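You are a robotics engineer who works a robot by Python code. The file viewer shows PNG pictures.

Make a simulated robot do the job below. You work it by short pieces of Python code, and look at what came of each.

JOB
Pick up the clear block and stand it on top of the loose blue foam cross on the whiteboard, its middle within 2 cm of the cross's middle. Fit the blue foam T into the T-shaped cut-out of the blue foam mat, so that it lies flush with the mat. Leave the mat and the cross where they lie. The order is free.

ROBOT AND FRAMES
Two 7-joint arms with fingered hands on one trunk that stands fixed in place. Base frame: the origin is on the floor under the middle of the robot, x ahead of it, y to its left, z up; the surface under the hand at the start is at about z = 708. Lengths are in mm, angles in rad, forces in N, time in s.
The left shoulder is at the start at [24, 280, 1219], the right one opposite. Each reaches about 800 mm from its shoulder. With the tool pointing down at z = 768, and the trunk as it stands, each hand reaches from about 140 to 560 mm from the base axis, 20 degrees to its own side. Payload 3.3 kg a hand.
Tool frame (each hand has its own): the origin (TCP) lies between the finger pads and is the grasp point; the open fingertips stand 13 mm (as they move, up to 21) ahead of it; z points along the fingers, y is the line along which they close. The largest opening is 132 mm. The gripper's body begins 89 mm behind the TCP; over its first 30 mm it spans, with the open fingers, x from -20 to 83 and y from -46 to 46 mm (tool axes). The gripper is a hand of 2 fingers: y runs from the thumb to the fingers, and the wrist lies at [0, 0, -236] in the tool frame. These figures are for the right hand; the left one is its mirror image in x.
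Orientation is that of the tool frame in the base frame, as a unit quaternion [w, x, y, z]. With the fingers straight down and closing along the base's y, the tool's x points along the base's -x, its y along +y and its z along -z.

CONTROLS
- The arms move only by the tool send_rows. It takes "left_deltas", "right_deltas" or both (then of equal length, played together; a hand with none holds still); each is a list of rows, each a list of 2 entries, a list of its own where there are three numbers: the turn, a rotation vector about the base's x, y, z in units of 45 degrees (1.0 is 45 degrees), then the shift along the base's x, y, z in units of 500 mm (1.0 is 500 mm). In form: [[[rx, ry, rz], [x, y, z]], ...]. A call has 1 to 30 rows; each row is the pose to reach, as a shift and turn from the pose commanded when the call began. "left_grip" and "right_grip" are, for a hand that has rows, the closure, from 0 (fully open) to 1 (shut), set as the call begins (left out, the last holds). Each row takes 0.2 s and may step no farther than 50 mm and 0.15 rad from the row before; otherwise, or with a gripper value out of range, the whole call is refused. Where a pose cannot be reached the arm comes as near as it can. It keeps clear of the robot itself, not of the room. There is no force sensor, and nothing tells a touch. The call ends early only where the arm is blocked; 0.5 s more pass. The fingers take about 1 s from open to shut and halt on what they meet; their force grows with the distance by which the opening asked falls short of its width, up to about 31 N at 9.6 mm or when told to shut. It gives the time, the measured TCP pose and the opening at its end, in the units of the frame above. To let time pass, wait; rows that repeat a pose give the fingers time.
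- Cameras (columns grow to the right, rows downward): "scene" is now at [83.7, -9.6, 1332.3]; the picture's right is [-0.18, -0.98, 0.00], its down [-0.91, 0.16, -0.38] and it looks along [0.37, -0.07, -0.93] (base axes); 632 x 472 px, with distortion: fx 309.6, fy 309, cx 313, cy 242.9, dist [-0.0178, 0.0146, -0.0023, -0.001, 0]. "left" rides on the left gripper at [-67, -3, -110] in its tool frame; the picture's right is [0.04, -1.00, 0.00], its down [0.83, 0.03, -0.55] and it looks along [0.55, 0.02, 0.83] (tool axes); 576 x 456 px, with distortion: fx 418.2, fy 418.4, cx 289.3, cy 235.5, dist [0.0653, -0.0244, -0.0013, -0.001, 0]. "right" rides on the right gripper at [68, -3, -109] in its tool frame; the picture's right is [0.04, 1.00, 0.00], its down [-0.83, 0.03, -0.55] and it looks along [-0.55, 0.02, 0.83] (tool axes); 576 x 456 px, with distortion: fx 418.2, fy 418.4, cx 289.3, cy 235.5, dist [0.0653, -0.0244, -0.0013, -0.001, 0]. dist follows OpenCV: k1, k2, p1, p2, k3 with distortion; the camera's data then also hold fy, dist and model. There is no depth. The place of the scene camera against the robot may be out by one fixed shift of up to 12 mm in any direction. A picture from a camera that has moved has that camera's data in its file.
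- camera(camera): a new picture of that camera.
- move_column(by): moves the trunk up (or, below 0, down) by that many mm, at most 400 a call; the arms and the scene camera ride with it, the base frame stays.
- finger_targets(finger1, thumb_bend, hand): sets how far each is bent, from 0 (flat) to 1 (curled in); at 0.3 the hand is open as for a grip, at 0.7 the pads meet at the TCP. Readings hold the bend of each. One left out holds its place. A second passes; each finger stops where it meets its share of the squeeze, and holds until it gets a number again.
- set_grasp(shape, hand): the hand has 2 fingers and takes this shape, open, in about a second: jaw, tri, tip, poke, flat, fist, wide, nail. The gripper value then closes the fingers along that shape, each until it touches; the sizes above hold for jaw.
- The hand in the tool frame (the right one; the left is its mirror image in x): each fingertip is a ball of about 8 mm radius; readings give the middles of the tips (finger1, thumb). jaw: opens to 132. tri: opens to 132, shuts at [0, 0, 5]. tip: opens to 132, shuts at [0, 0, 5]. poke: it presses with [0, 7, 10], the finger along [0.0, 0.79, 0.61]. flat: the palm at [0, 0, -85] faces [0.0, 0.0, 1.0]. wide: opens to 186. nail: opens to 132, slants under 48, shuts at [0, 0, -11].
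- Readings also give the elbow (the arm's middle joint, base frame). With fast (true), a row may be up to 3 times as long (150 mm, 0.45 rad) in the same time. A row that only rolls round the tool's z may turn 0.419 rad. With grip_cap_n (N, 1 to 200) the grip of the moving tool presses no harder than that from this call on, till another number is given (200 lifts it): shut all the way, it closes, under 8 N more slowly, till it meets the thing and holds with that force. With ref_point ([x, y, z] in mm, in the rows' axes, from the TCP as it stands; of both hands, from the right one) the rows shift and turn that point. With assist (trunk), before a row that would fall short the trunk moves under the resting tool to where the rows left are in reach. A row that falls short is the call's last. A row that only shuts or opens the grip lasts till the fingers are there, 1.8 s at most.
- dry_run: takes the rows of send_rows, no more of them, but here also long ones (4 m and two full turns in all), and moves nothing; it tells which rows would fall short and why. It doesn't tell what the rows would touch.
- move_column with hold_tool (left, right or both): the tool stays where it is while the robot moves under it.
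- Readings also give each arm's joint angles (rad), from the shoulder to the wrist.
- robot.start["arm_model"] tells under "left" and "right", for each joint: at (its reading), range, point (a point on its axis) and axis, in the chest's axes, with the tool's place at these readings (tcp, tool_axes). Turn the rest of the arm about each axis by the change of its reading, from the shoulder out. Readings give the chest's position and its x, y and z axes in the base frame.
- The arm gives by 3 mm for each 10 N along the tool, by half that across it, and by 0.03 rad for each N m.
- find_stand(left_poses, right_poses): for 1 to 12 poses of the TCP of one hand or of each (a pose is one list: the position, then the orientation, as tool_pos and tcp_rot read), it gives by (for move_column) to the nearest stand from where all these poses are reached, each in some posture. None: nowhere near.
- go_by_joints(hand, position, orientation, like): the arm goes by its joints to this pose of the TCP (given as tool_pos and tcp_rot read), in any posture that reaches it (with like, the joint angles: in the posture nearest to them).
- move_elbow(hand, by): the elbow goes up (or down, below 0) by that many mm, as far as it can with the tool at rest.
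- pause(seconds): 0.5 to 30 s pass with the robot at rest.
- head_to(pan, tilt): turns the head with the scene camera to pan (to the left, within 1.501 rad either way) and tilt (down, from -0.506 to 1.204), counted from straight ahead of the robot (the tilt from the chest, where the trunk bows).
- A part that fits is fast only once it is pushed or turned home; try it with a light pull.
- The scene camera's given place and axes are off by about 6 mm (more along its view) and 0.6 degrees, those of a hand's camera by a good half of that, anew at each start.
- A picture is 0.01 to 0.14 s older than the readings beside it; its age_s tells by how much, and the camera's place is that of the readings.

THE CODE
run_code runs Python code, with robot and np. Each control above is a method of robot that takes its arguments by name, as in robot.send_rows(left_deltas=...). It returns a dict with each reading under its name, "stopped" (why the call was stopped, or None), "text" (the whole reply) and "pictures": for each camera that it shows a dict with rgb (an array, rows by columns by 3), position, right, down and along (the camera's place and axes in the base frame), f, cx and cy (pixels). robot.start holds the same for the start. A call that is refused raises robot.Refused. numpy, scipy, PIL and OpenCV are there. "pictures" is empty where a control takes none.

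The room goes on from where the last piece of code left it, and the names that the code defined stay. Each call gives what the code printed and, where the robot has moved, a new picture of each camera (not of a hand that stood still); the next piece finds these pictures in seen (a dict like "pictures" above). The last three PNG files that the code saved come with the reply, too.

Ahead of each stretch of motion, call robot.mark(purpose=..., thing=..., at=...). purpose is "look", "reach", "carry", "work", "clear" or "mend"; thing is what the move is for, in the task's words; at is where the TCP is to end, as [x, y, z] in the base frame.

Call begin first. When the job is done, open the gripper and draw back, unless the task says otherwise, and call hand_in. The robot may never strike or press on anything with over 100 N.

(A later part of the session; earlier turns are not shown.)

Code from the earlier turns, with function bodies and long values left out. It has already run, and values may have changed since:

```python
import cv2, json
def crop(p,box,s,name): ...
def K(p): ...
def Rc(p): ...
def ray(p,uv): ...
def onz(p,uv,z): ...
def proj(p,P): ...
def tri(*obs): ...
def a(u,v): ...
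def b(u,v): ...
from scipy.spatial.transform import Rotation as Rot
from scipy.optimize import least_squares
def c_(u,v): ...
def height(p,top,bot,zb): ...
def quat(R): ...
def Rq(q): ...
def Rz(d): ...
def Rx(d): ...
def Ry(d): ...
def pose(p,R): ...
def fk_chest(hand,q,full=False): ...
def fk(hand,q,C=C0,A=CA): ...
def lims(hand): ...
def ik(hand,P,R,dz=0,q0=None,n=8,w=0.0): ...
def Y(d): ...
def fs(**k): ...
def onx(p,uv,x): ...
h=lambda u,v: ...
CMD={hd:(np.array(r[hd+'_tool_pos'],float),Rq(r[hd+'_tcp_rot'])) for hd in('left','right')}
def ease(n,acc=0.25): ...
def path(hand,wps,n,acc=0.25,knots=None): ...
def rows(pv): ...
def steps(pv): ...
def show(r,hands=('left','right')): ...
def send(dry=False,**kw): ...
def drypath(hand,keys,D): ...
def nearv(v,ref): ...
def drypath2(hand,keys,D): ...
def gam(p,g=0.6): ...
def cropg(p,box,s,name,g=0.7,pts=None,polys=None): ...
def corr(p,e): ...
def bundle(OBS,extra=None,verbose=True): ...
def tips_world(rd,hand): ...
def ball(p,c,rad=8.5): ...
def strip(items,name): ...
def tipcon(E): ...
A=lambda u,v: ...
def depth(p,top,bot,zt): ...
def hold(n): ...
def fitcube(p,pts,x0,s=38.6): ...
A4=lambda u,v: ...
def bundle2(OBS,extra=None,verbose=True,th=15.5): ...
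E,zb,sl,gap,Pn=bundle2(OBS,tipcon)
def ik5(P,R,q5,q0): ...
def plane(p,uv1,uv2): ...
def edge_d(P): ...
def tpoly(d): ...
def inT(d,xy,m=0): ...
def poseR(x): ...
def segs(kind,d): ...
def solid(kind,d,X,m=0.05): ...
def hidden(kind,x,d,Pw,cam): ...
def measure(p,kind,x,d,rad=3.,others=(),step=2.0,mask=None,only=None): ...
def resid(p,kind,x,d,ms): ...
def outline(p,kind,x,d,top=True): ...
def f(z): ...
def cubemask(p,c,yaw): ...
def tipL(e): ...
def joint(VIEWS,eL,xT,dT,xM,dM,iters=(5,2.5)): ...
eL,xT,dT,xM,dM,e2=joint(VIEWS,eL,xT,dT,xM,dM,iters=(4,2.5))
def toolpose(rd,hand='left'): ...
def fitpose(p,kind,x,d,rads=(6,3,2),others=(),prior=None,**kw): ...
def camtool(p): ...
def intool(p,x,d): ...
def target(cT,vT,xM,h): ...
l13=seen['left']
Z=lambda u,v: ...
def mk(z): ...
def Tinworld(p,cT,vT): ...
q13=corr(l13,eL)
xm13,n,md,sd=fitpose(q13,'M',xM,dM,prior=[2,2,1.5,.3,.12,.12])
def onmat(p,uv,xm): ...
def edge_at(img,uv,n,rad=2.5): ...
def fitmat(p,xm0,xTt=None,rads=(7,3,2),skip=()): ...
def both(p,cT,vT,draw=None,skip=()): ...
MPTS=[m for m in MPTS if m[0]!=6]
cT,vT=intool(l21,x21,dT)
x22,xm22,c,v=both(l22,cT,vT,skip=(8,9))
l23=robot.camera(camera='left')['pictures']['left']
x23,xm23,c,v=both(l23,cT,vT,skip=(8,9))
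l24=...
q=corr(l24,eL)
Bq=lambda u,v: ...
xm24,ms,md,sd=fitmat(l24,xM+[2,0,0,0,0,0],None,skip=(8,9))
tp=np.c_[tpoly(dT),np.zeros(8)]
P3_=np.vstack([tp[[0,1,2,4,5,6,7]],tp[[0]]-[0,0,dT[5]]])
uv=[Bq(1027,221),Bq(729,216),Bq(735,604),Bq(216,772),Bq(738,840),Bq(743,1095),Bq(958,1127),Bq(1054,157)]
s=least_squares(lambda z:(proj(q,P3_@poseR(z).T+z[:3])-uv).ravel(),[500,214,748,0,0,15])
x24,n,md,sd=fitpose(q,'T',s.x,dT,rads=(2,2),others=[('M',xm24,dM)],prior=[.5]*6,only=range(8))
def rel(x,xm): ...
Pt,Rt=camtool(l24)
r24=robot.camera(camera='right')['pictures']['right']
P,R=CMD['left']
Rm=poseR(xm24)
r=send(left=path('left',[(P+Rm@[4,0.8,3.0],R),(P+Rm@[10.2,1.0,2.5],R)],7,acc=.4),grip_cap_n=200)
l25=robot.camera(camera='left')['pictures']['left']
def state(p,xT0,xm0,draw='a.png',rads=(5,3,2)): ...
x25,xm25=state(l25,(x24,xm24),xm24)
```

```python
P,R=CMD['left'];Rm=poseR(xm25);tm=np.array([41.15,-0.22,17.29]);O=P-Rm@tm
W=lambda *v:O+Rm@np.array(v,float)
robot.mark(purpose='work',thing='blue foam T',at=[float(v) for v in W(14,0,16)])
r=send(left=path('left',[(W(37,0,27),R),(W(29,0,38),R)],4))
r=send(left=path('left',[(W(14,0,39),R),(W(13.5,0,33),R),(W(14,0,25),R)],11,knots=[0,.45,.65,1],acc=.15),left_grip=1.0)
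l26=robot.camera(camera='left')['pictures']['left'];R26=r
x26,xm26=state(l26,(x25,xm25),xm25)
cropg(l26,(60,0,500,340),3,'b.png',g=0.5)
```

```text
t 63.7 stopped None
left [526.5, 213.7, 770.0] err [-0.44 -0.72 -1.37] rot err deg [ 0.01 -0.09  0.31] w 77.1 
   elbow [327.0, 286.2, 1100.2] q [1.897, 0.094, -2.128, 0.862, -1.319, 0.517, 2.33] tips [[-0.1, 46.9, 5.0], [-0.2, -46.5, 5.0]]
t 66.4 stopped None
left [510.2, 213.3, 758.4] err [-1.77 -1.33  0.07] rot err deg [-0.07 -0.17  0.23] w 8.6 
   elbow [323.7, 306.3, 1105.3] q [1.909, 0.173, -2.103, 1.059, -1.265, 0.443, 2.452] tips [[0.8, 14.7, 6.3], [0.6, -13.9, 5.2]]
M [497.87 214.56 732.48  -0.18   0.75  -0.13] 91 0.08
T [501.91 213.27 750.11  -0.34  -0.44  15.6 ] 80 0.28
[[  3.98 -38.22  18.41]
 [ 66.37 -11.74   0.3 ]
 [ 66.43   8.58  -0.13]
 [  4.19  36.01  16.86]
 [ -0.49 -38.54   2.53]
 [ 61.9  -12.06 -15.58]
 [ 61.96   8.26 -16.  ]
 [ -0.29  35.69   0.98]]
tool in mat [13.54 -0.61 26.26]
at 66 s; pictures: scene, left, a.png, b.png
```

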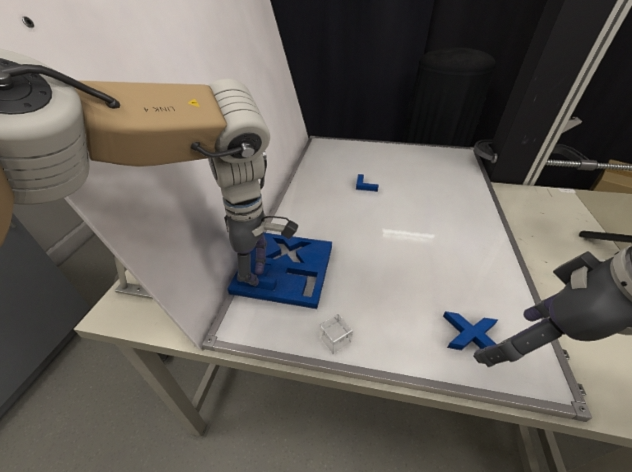

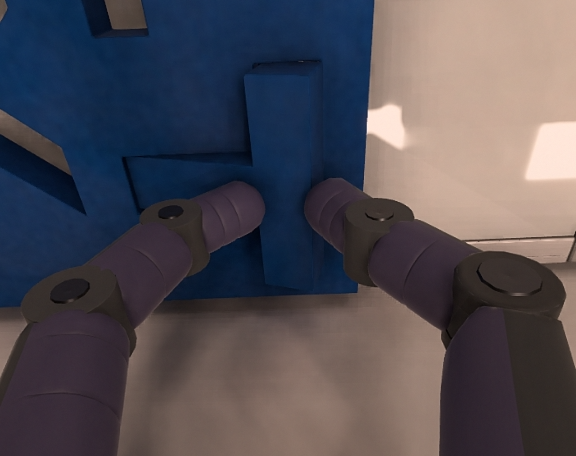

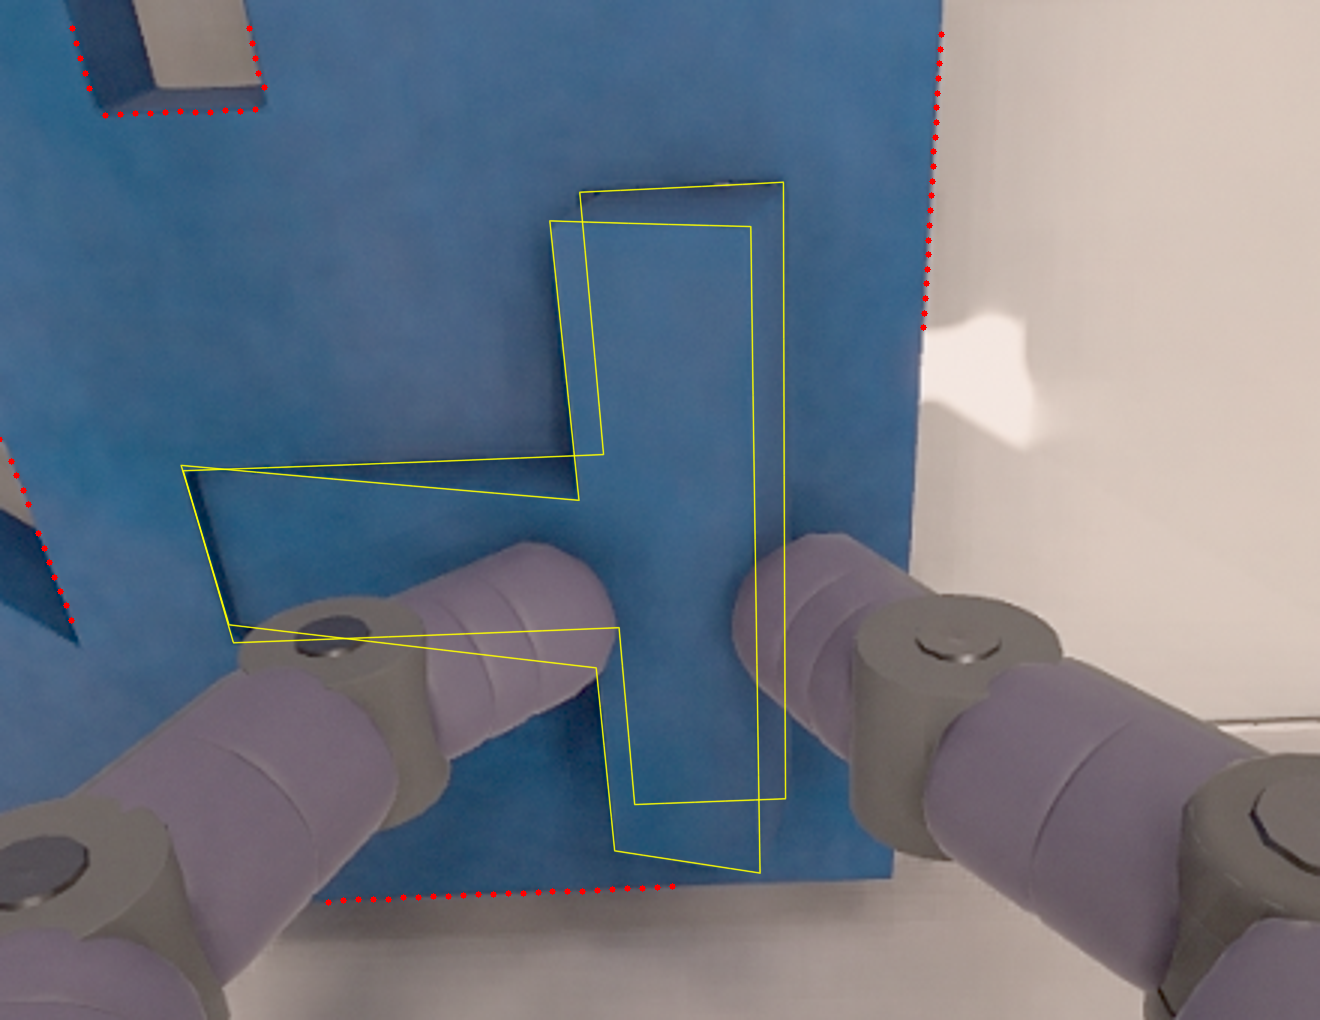

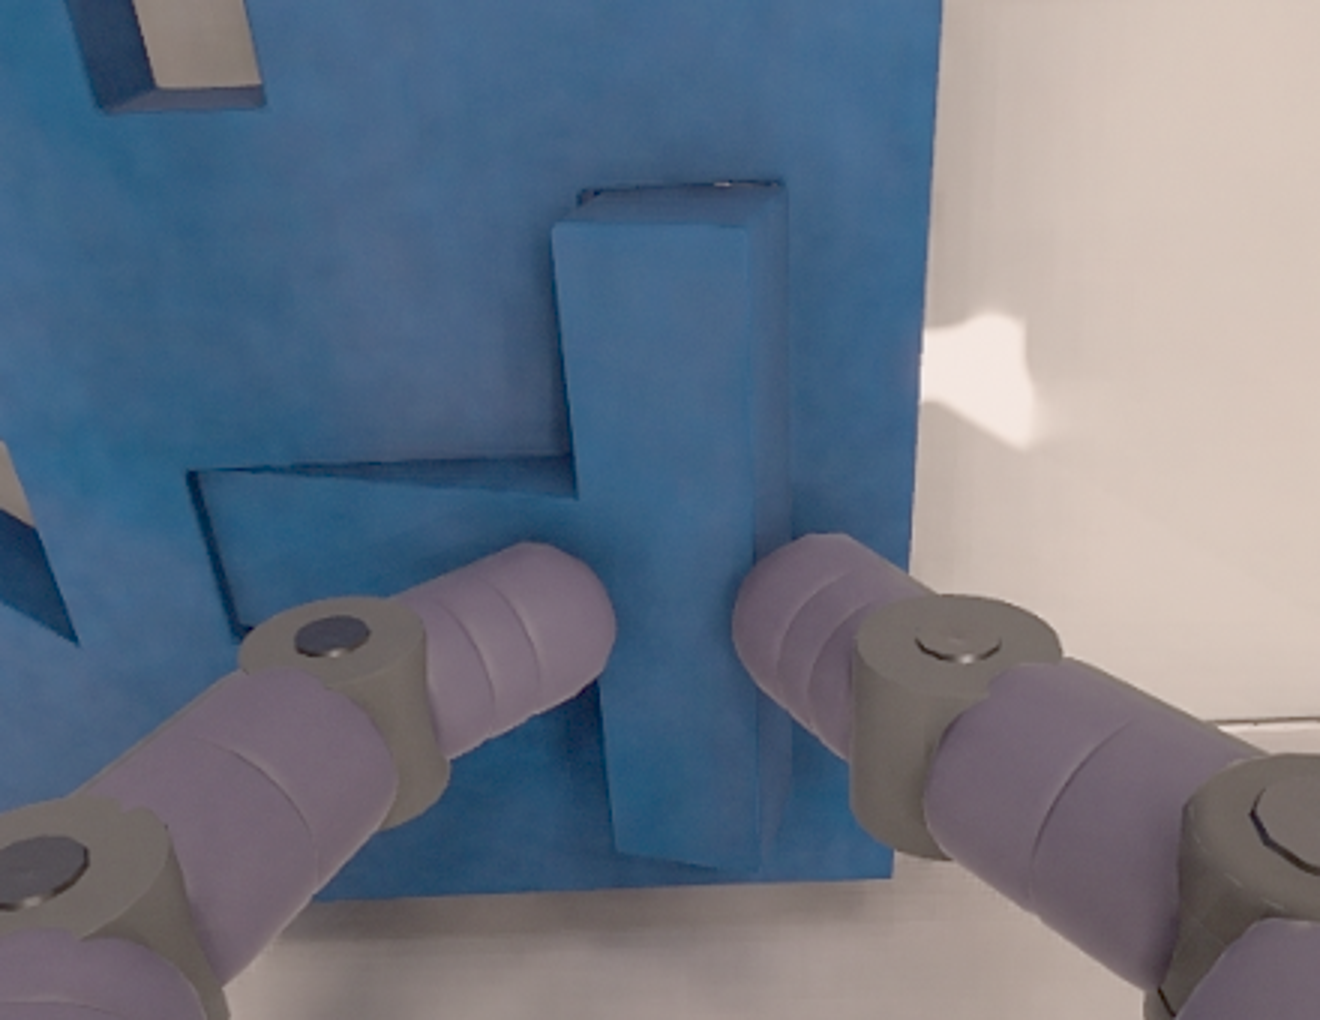

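```python
l27=robot.camera(camera='left')['pictures']['left']
r27=robot.camera(camera='right')['pictures']['right']
cropg(l27,(60,0,500,340),3,'a.png',g=0.5)
cropg(r27,(350,260,510,400),8,'b.png',g=0.6)
```

```text
at 66 s; pictures: a.png, b.png
```

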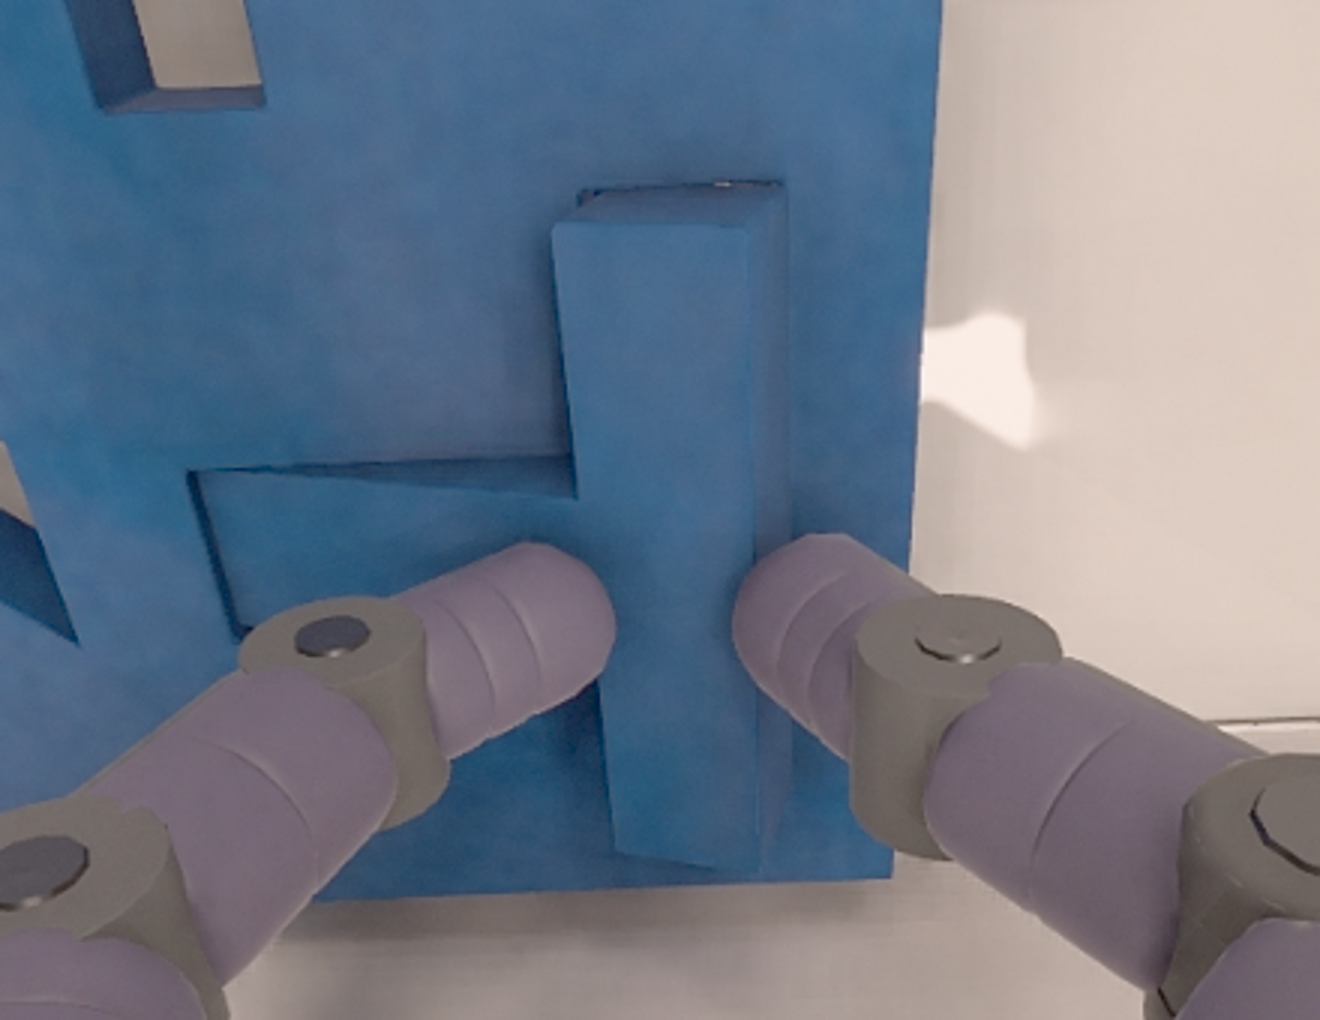

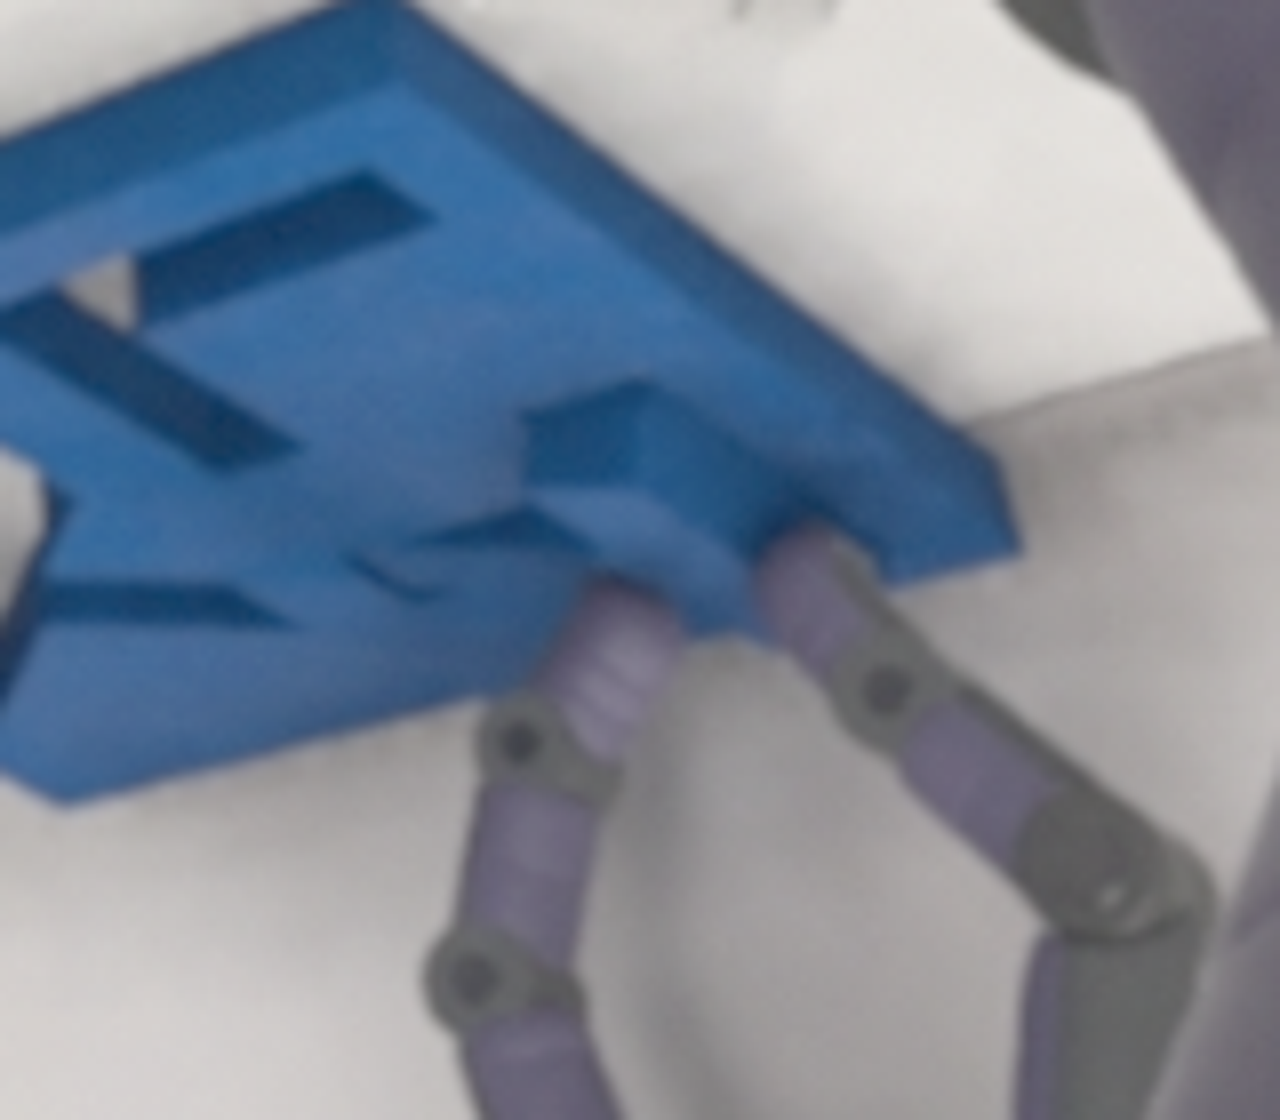

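```python
P,R=CMD['left']
robot.mark(purpose='work',thing='blue foam T',at=[float(v) for v in P+Rm@[0.5,0.3,-5]])
r=send(left=path('left',[(P+Rm@[0.5,0.3,-5],R)],5,acc=0))
l28=robot.camera(camera='left')['pictures']['left'];R28=r
xm28,ms,md,sd=fitmat(l28,xm26,None,skip=(8,9),rads=(9,4,2));print(xm28,len(ms),md)
Pt,Rt=camtool(l28);print('tool in mat',(Pt-xm28[:3])@poseR(xm28))
r28=robot.camera(camera='right')['pictures']['right']
cropg(l28,(60,0,500,340),3,'a.png',g=0.5)
cropg(r28,(350,260,510,400),8,'b.png',g=0.6)
```

```text
t 67.7 stopped None
left [509.4, 214.0, 758.1] err [-3.08 -0.99  4.76] rot err deg [-0.15 -0.09  0.23] w 6.6 
   elbow [321.2, 303.3, 1102.8] q [1.906, 0.168, -2.108, 1.044, -1.264, 0.45, 2.443] tips [[0.8, 3.0, 2.9], [0.1, -14.2, 4.0]]
[495.63 213.33 733.21  -0.16   0.73  -0.01] 86 0.0853558175607167
tool in mat [14.22 -0.4  25.73]
at 68 s; pictures: scene, a.png, b.png
```

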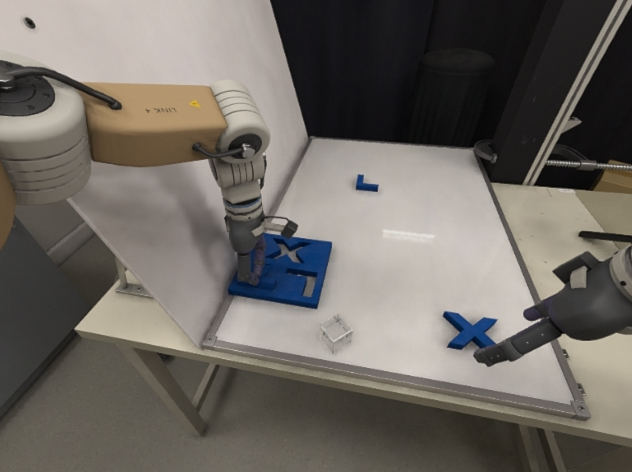

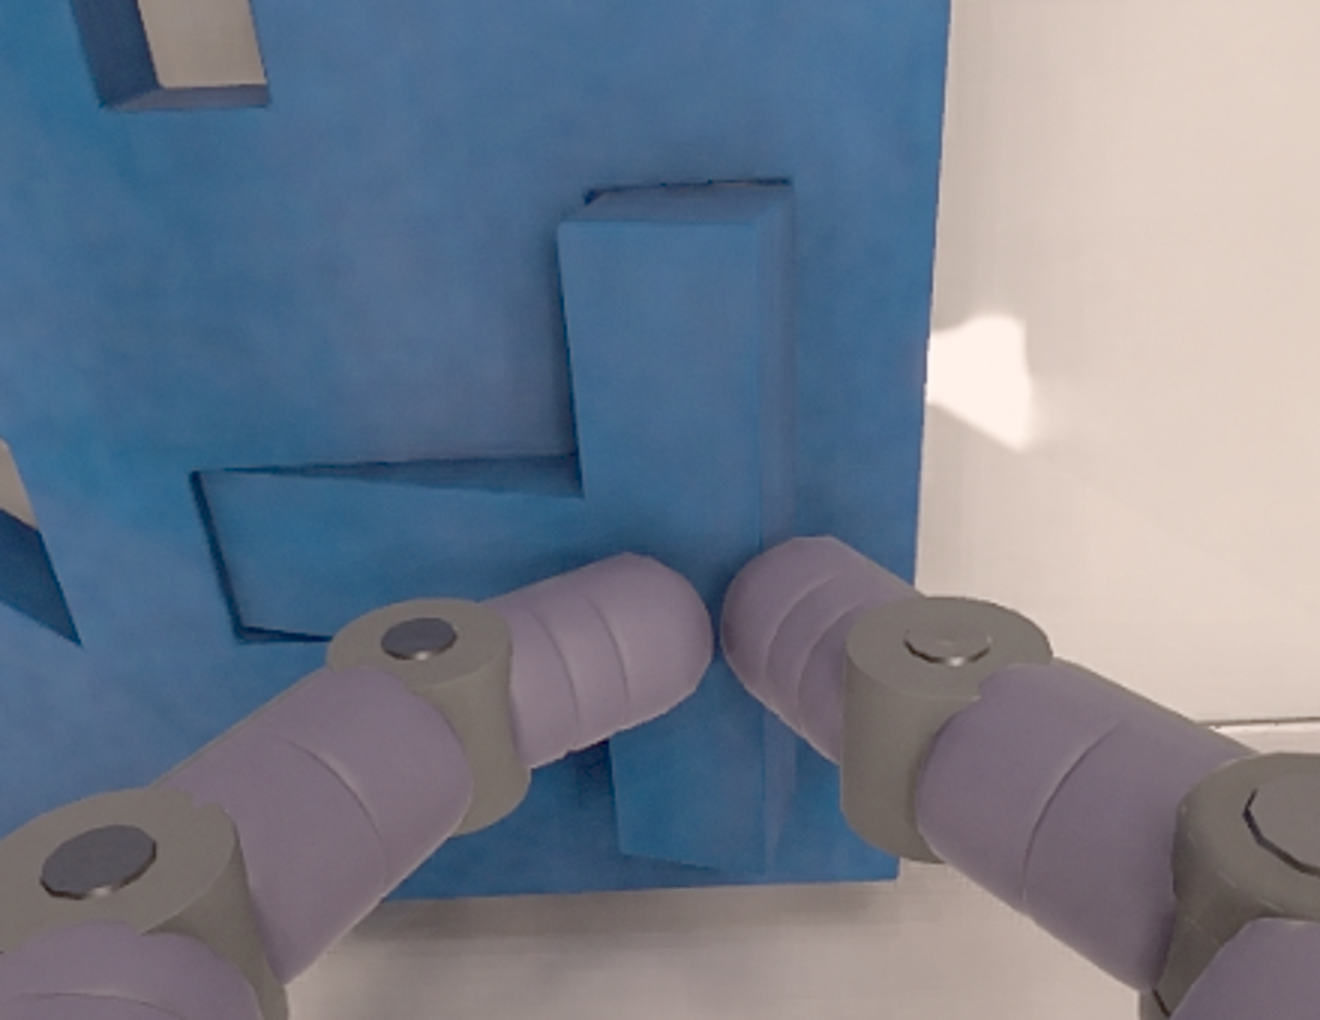

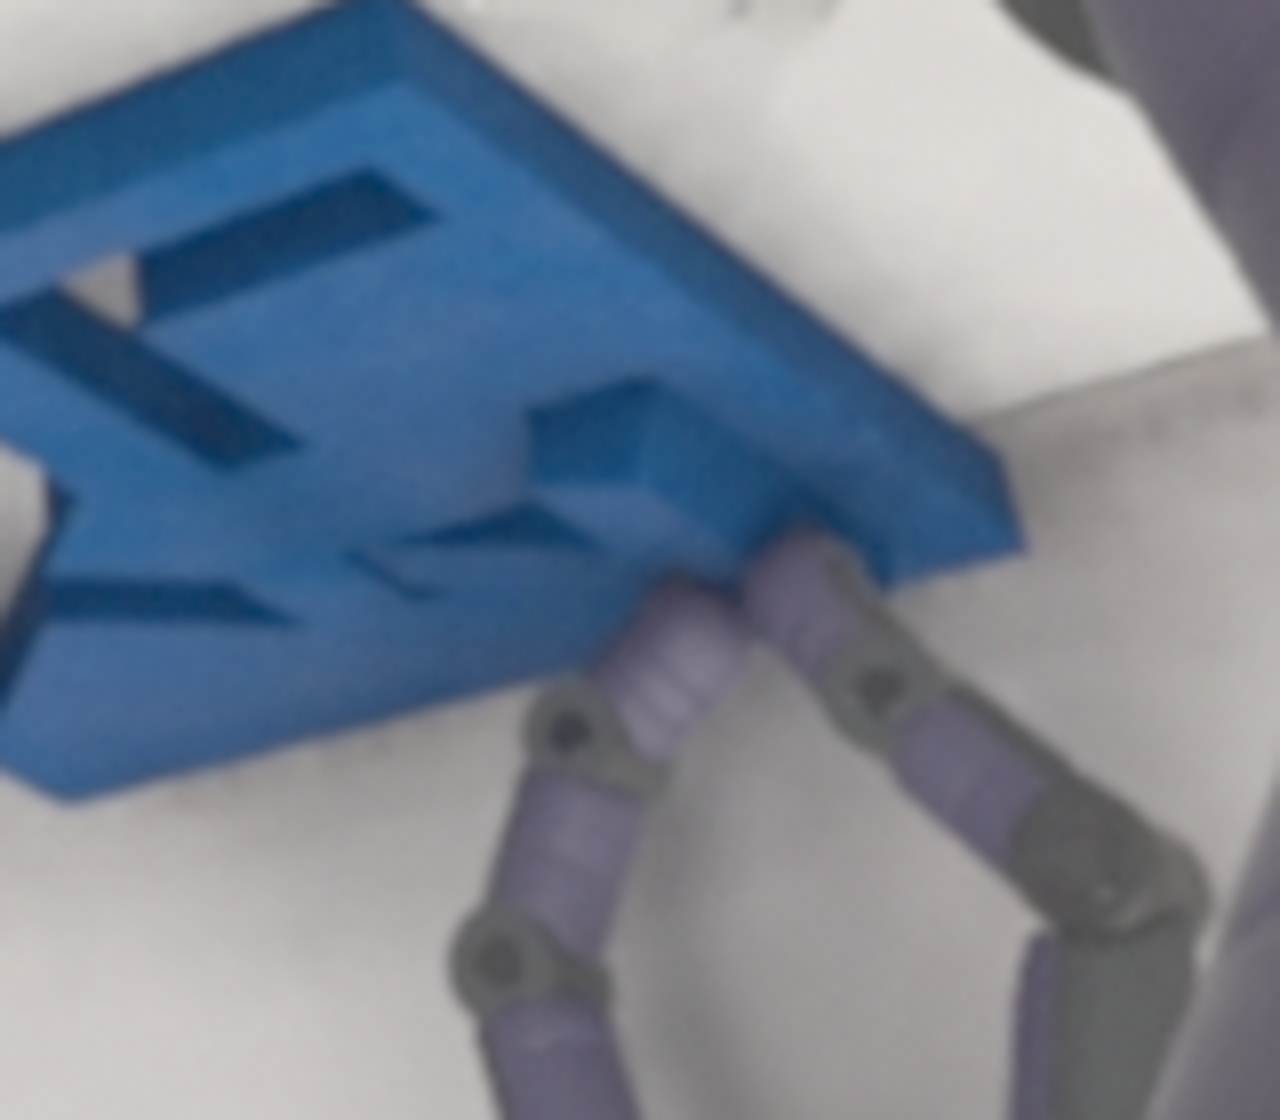

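```python
P,R=CMD['left']
robot.mark(purpose='mend',thing='blue foam T',at=[float(v) for v in W(11,23,42)])
r=send(left=path('left',[(W(14,1,34),R),(W(11,23,42),R)],7,knots=[0,.45,1]))
r=robot.set_grasp(shape='nail',hand='left');show(r,['left'])
r=send(left=hold(1),left_grip=0.77,grip_cap_n=200);print(r['left_bend'],r['left_shape'])
l29=robot.camera(camera='left')['pictures']['left'];R29=r
r29=robot.camera(camera='right')['pictures']['right']
cropg(l29,(60,0,500,340),3,'a.png',g=0.5)
cropg(r29,(370,290,500,420),9,'b.png',g=0.6)
```

```text
t 70.1 stopped None
left [507.7, 235.5, 773.9] err [-1.29 -1.91 -1.72] rot err deg [-0.07 -0.01  0.23] w 0.0 
   elbow [319.6, 322.8, 1115.3] q [1.95, 0.237, -2.091, 1.107, -1.3, 0.445, 2.416] tips [[-0.1, 3.5, 5.5], [-0.6, -5.9, 4.4]]
t 71.0 stopped None
left [507.7, 235.7, 773.9] err [-1.29 -1.71 -1.72] rot err deg [-0.07 -0.01  0.23] w 122.6 
   elbow [319.6, 322.8, 1115.3] q [1.95, 0.237, -2.091, 1.107, -1.3, 0.445, 2.417] tips [[0.1, 69.0, 7.2], [0.4, -70.1, 6.8]]
t 73.5 stopped None
left [507.7, 235.6, 773.9] err [-1.29 -1.81 -1.72] rot err deg [-0.07 -0.01  0.23] w 30.8 
   elbow [319.6, 322.8, 1115.3] q [1.95, 0.237, -2.091, 1.107, -1.3, 0.445, 2.417] tips [[0.5, 23.4, -10.6], [0.2, -23.6, -10.4]]
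[0.66, 0.5] nail
at 73 s; pictures: scene, left, a.png, b.png
```

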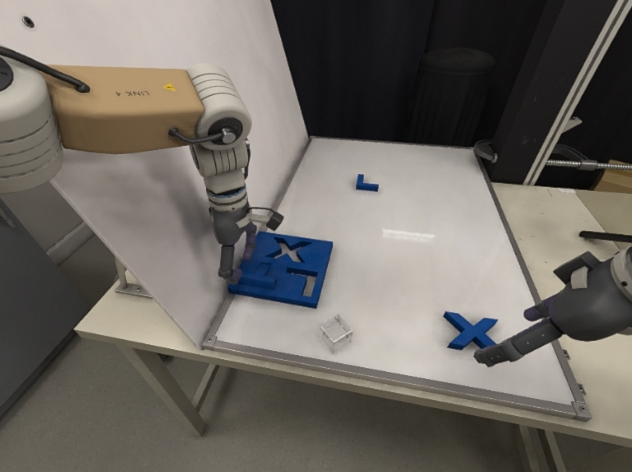

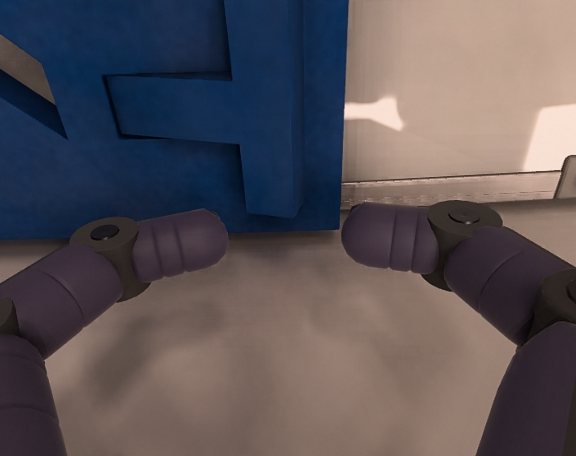

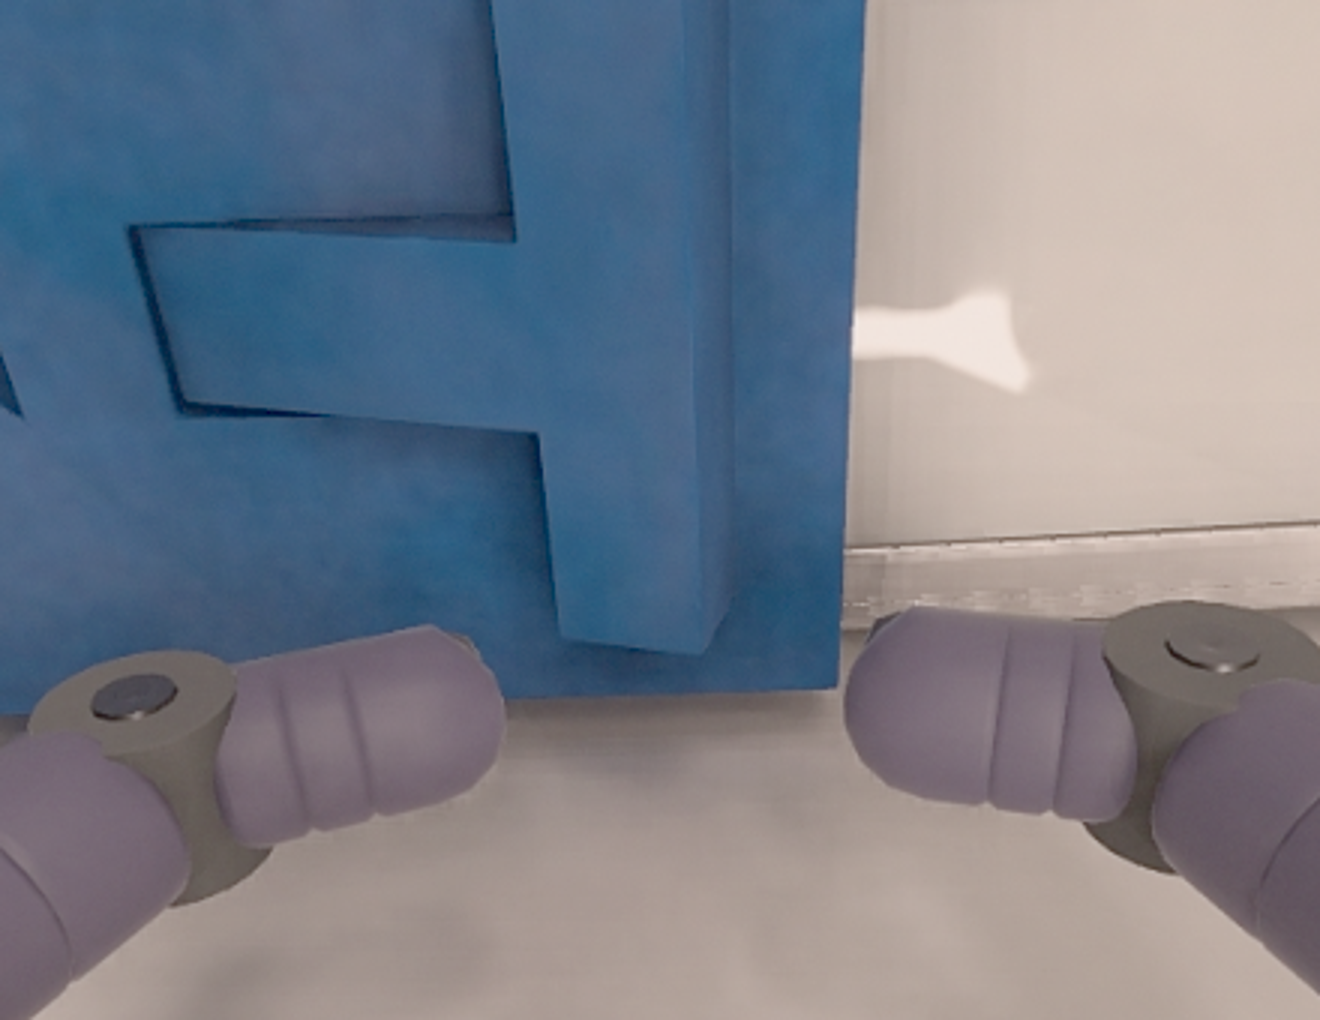

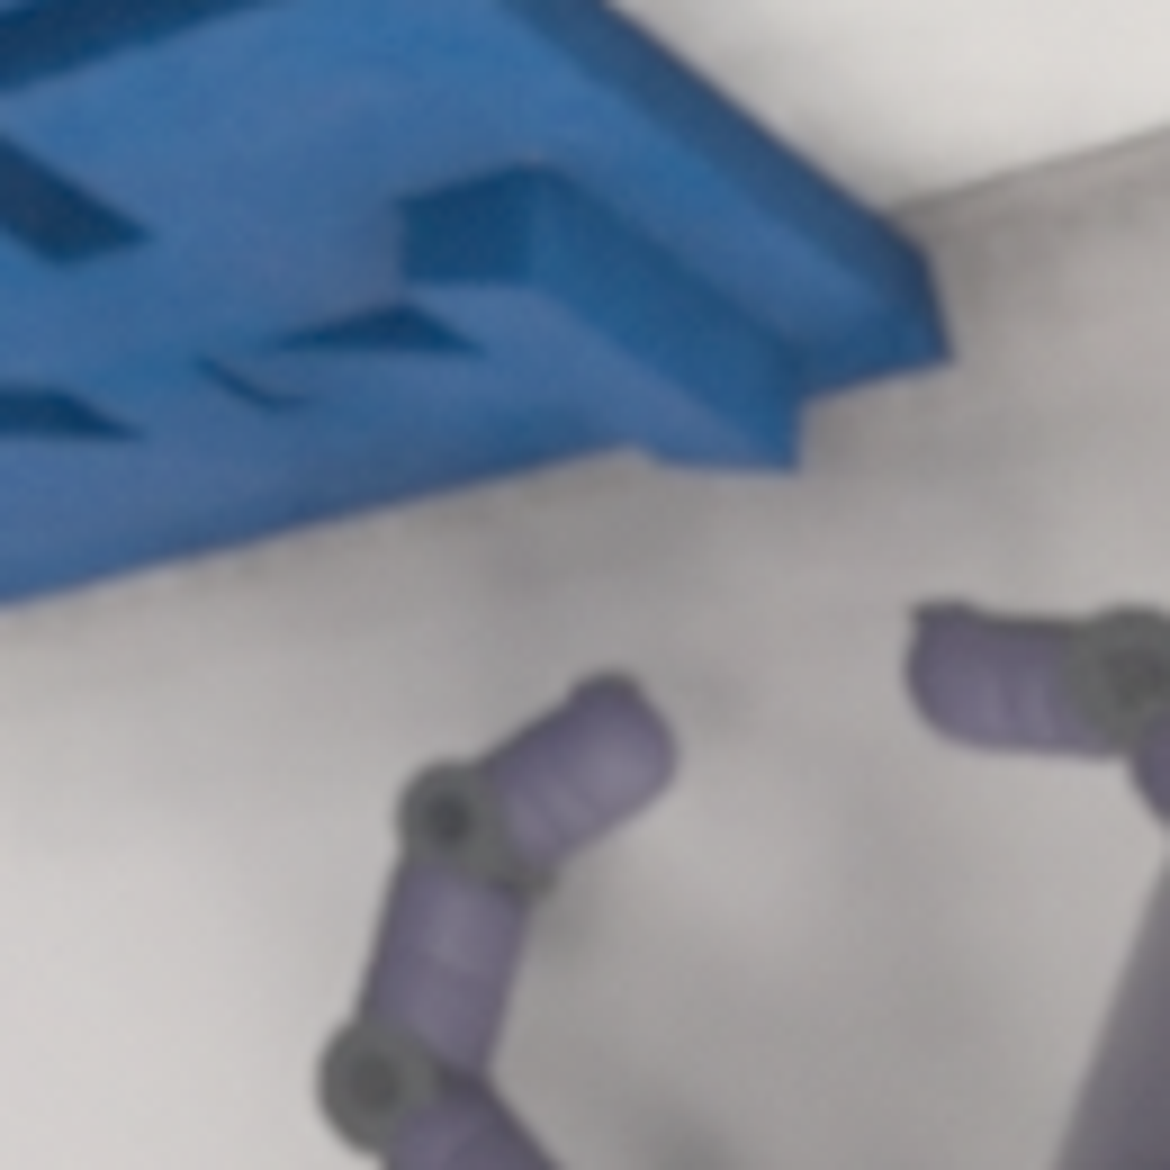

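```python
xm29,ms,md,sd=fitmat(l29,xm26,None,skip=(8,9),rads=(9,4,2));print(xm29,len(ms),md,sd)
Pt,Rt=camtool(l29);tm=(Pt-xm29[:3])@poseR(xm29);print('tool in mat',tm)
def regright(p,xm,xt):
    qr=corr(p,E['right'])
    for rad in(5,3,2):
        ms=measure(qr,'M',xm,dM,rad,only=range(16,24),mask=lambda uv:uv[0]>425 and uv[1]>330)
        s=least_squares(lambda e:np.r_[resid(corr(qr,e),'M',xm,dM,ms)/.4,e/[3,3,3,.4,.4,.4]],np.zeros(6),loss='soft_l1');qr=corr(qr,s.x)
    return qr
qr=regright(r29,xm29,None)
def ony(p,uv,xm,y):
    o,d=ray(p,uv);R=poseR(xm);o=(o-xm[:3])@R;d=d@R;return o+d*(y-o[1])/d[1]
Zr=lambda u,v:(370+(u+.5)/9-.5,290+(v+.5)/9-.5)
print('check mat corner',ony(qr,Zr(953,360),xm29,52.6),'T top outer far',ony(qr,Zr(798,472),xm29,36.7),'T top outer near',ony(qr,Zr(533,285),xm29,-37.5),'T top inner near',ony(qr,Zr(403,283),xm29,-37.5))
def w2(p): return xm29[:3]+poseR(xm29)@np.array(p,float)
def circ(c,rad): return ball(qr,w2(c),rad)
def Tpose(theta,xb,zb_,y,xm):
    Rl=Ry(theta);o=np.array([xb,y,zb_])+Rl@[0,0,dT[5]]
    Rw=poseR(xm)@Rl;return np.r_[xm[:3]+poseR(xm)@o,Rot.from_matrix(Rw).as_euler('ZXY',degrees=True)]
xt=Tpose(16.5,-.35,.1,-.4,xm29)
cs=[tm+[23.5,0,10.5-1.8],tm+[-23.5,0,10.5-1.8]]
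cropg(r29,(370,290,500,420),9,'b.png',g=0.6,polys=[outline(qr,'T',xt,dT)]+[circ(c,8.1) for c in cs])
q=corr(l29,eL)
cropg(l29,(60,0,500,340),3,'a.png',g=0.5,polys=[outline(q,'T',xt,dT),outline(q,'M',xm29,dM)]+[ball(q,w2(c),8.1) for c in cs])
```

```text
[499.13 215.8  732.2   -0.94   0.8   -0.09] 32 0.04685157486791253 [0.07 0.23 0.2  0.13 0.15 0.12]
tool in mat [ 7.93 21.15 41.93]
check mat corner [-14.26  52.6   -0.25] T top outer far [ 4.11 36.7  16.45] T top outer near [  3.75 -37.5   16.8 ] T top inner near [ 20.58 -37.5   11.62]
at 73 s; pictures: b.png, a.png
```

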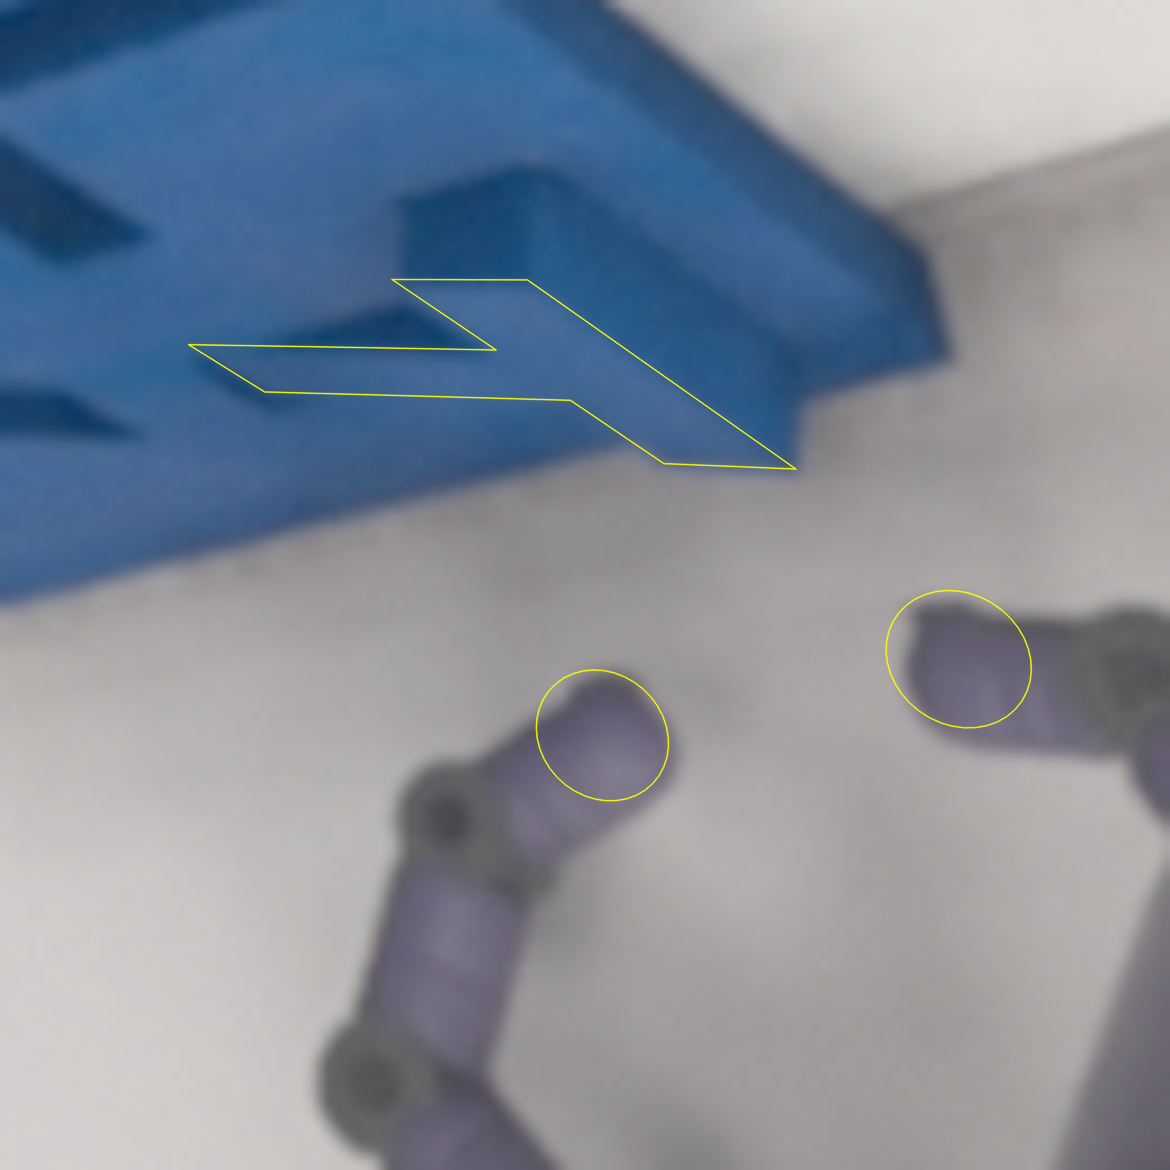

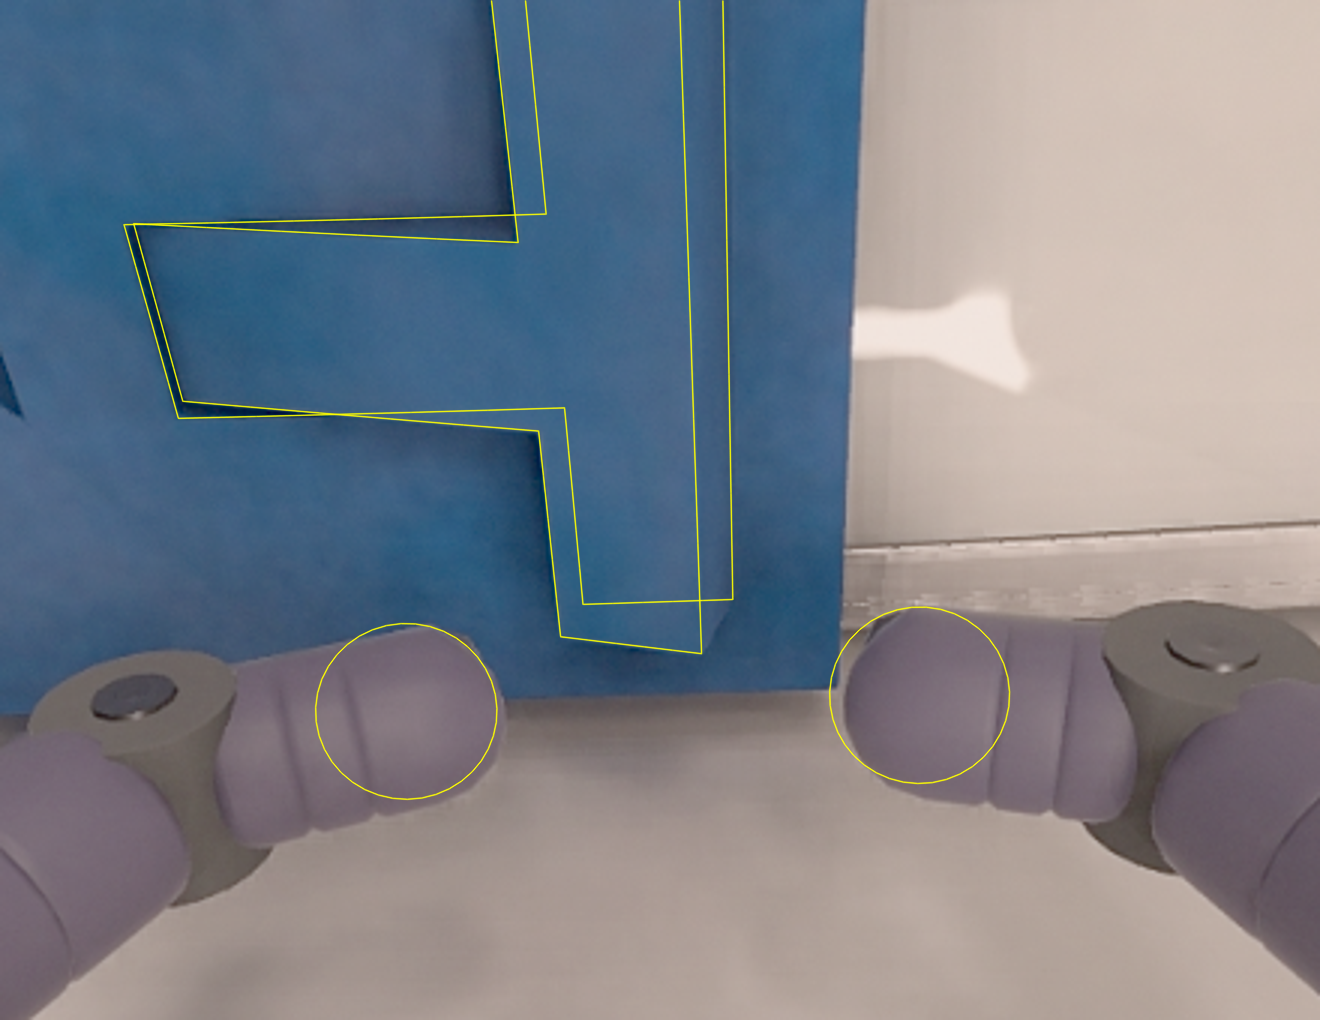

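```python
# more edges of the mat for this viewpoint
for y in np.arange(-8,50,2.): MPTS.append((13,np.array([dM[6],y,0]),np.array([0,1.,0])))
for x_ in np.arange(-12,150,3.): MPTS.append((14,np.array([x_,dM[9],0]),np.array([1.,0,0])))
for y in np.arange(-9,10,1.5): MPTS.append((15,np.array([dM[3],y,0]),np.array([0,1.,0])))
for x_ in np.arange(58,65,1.5): MPTS.append((16,np.array([x_,dM[4]/2,0]),np.array([1.,0,0])))
a_=np.array([25.,142]);b_=np.array([135.,204]);tg=(b_-a_)/np.linalg.norm(b_-a_);n=np.array([-tg[1],tg[0]])
img=l13['rgb'].astype(float);pts=[edge_at(img,a_+t*tg,n,5) for t in np.arange(0,120,5)];pts=np.array([onmat(q13,p,xm13) for p in pts if p is not None])
vx,vy,x0,y0=cv2.fitLine(pts[:,:2].astype(np.float32),cv2.DIST_HUBER,0,.01,.01).ravel();dv=np.array([vx,vy,0.]);o=np.array([x0,y0,0.]);print(len(pts),np.abs(np.cross(pts-o,dv)[:,2]).max(),o,dv)
if np.abs(np.cross(pts-o,dv)[:,2]).max()<.3: MPTS+=[(17,o+dv*((p-o)@dv),dv) for p in pts]
xM=np.array([497.6,214.2,732.4,-0.18,0.75,-0.1]);xm13_=xm13.copy();xm13=np.r_[xm13[:3],-0.18,xm13[4:]]
def where(p,xm0,skip=(8,9,15,16),draw=None,xt=None):
    xm,ms,md,sd=fitmat(p,xm0,xt,skip=skip,rads=(9,4,2));Pt,Rt=camtool(p);tm=(Pt-xm[:3])@poseR(xm)
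    print('M',xm,len(ms),round(md,2),sd,'tool in mat',tm)
    if draw: cropg(p,(0,0,500,340),3,draw,g=0.5,pts=[m[1] for m in ms],polys=[outline(corr(p,eL),'M',xm,dM)])
    return xm,tm
xm29,tm=where(l29,xM,draw='a.png')
P,R=CMD['left'];Rm=poseR(xm29);O=P-Rm@tm
RN=Rm@Ry(7)@Y(270)
pl=path('left',[(W(11.6,23,22),Rm@Ry(5.5)@Y(270)),(W(11.6,23,6),RN)],8)
rr=send(dry=True,left=path('left',[(W(11.6,23,22),RN),(W(11.6,23,0),RN)],8))
```

```text
24 0.07334602330255535 [104.04  -6.43   0.  ] [ 0.75 -0.66  0.  ]
M [499.15 215.88 732.1   -0.98   0.81  -0.14] 97 0.07 [0.02 0.07 0.1  0.04 0.07 0.08] tool in mat [ 7.94 21.09 42.02]
[(np.float64(9.3), np.float64(0.037))]
every row is in reach
left fingertips at the last pose, as now bent (base frame): [[536.0, 238.0, 742.0], [489.0, 239.0, 747.0]]
at 73 s; pictures: scene, a.png
```

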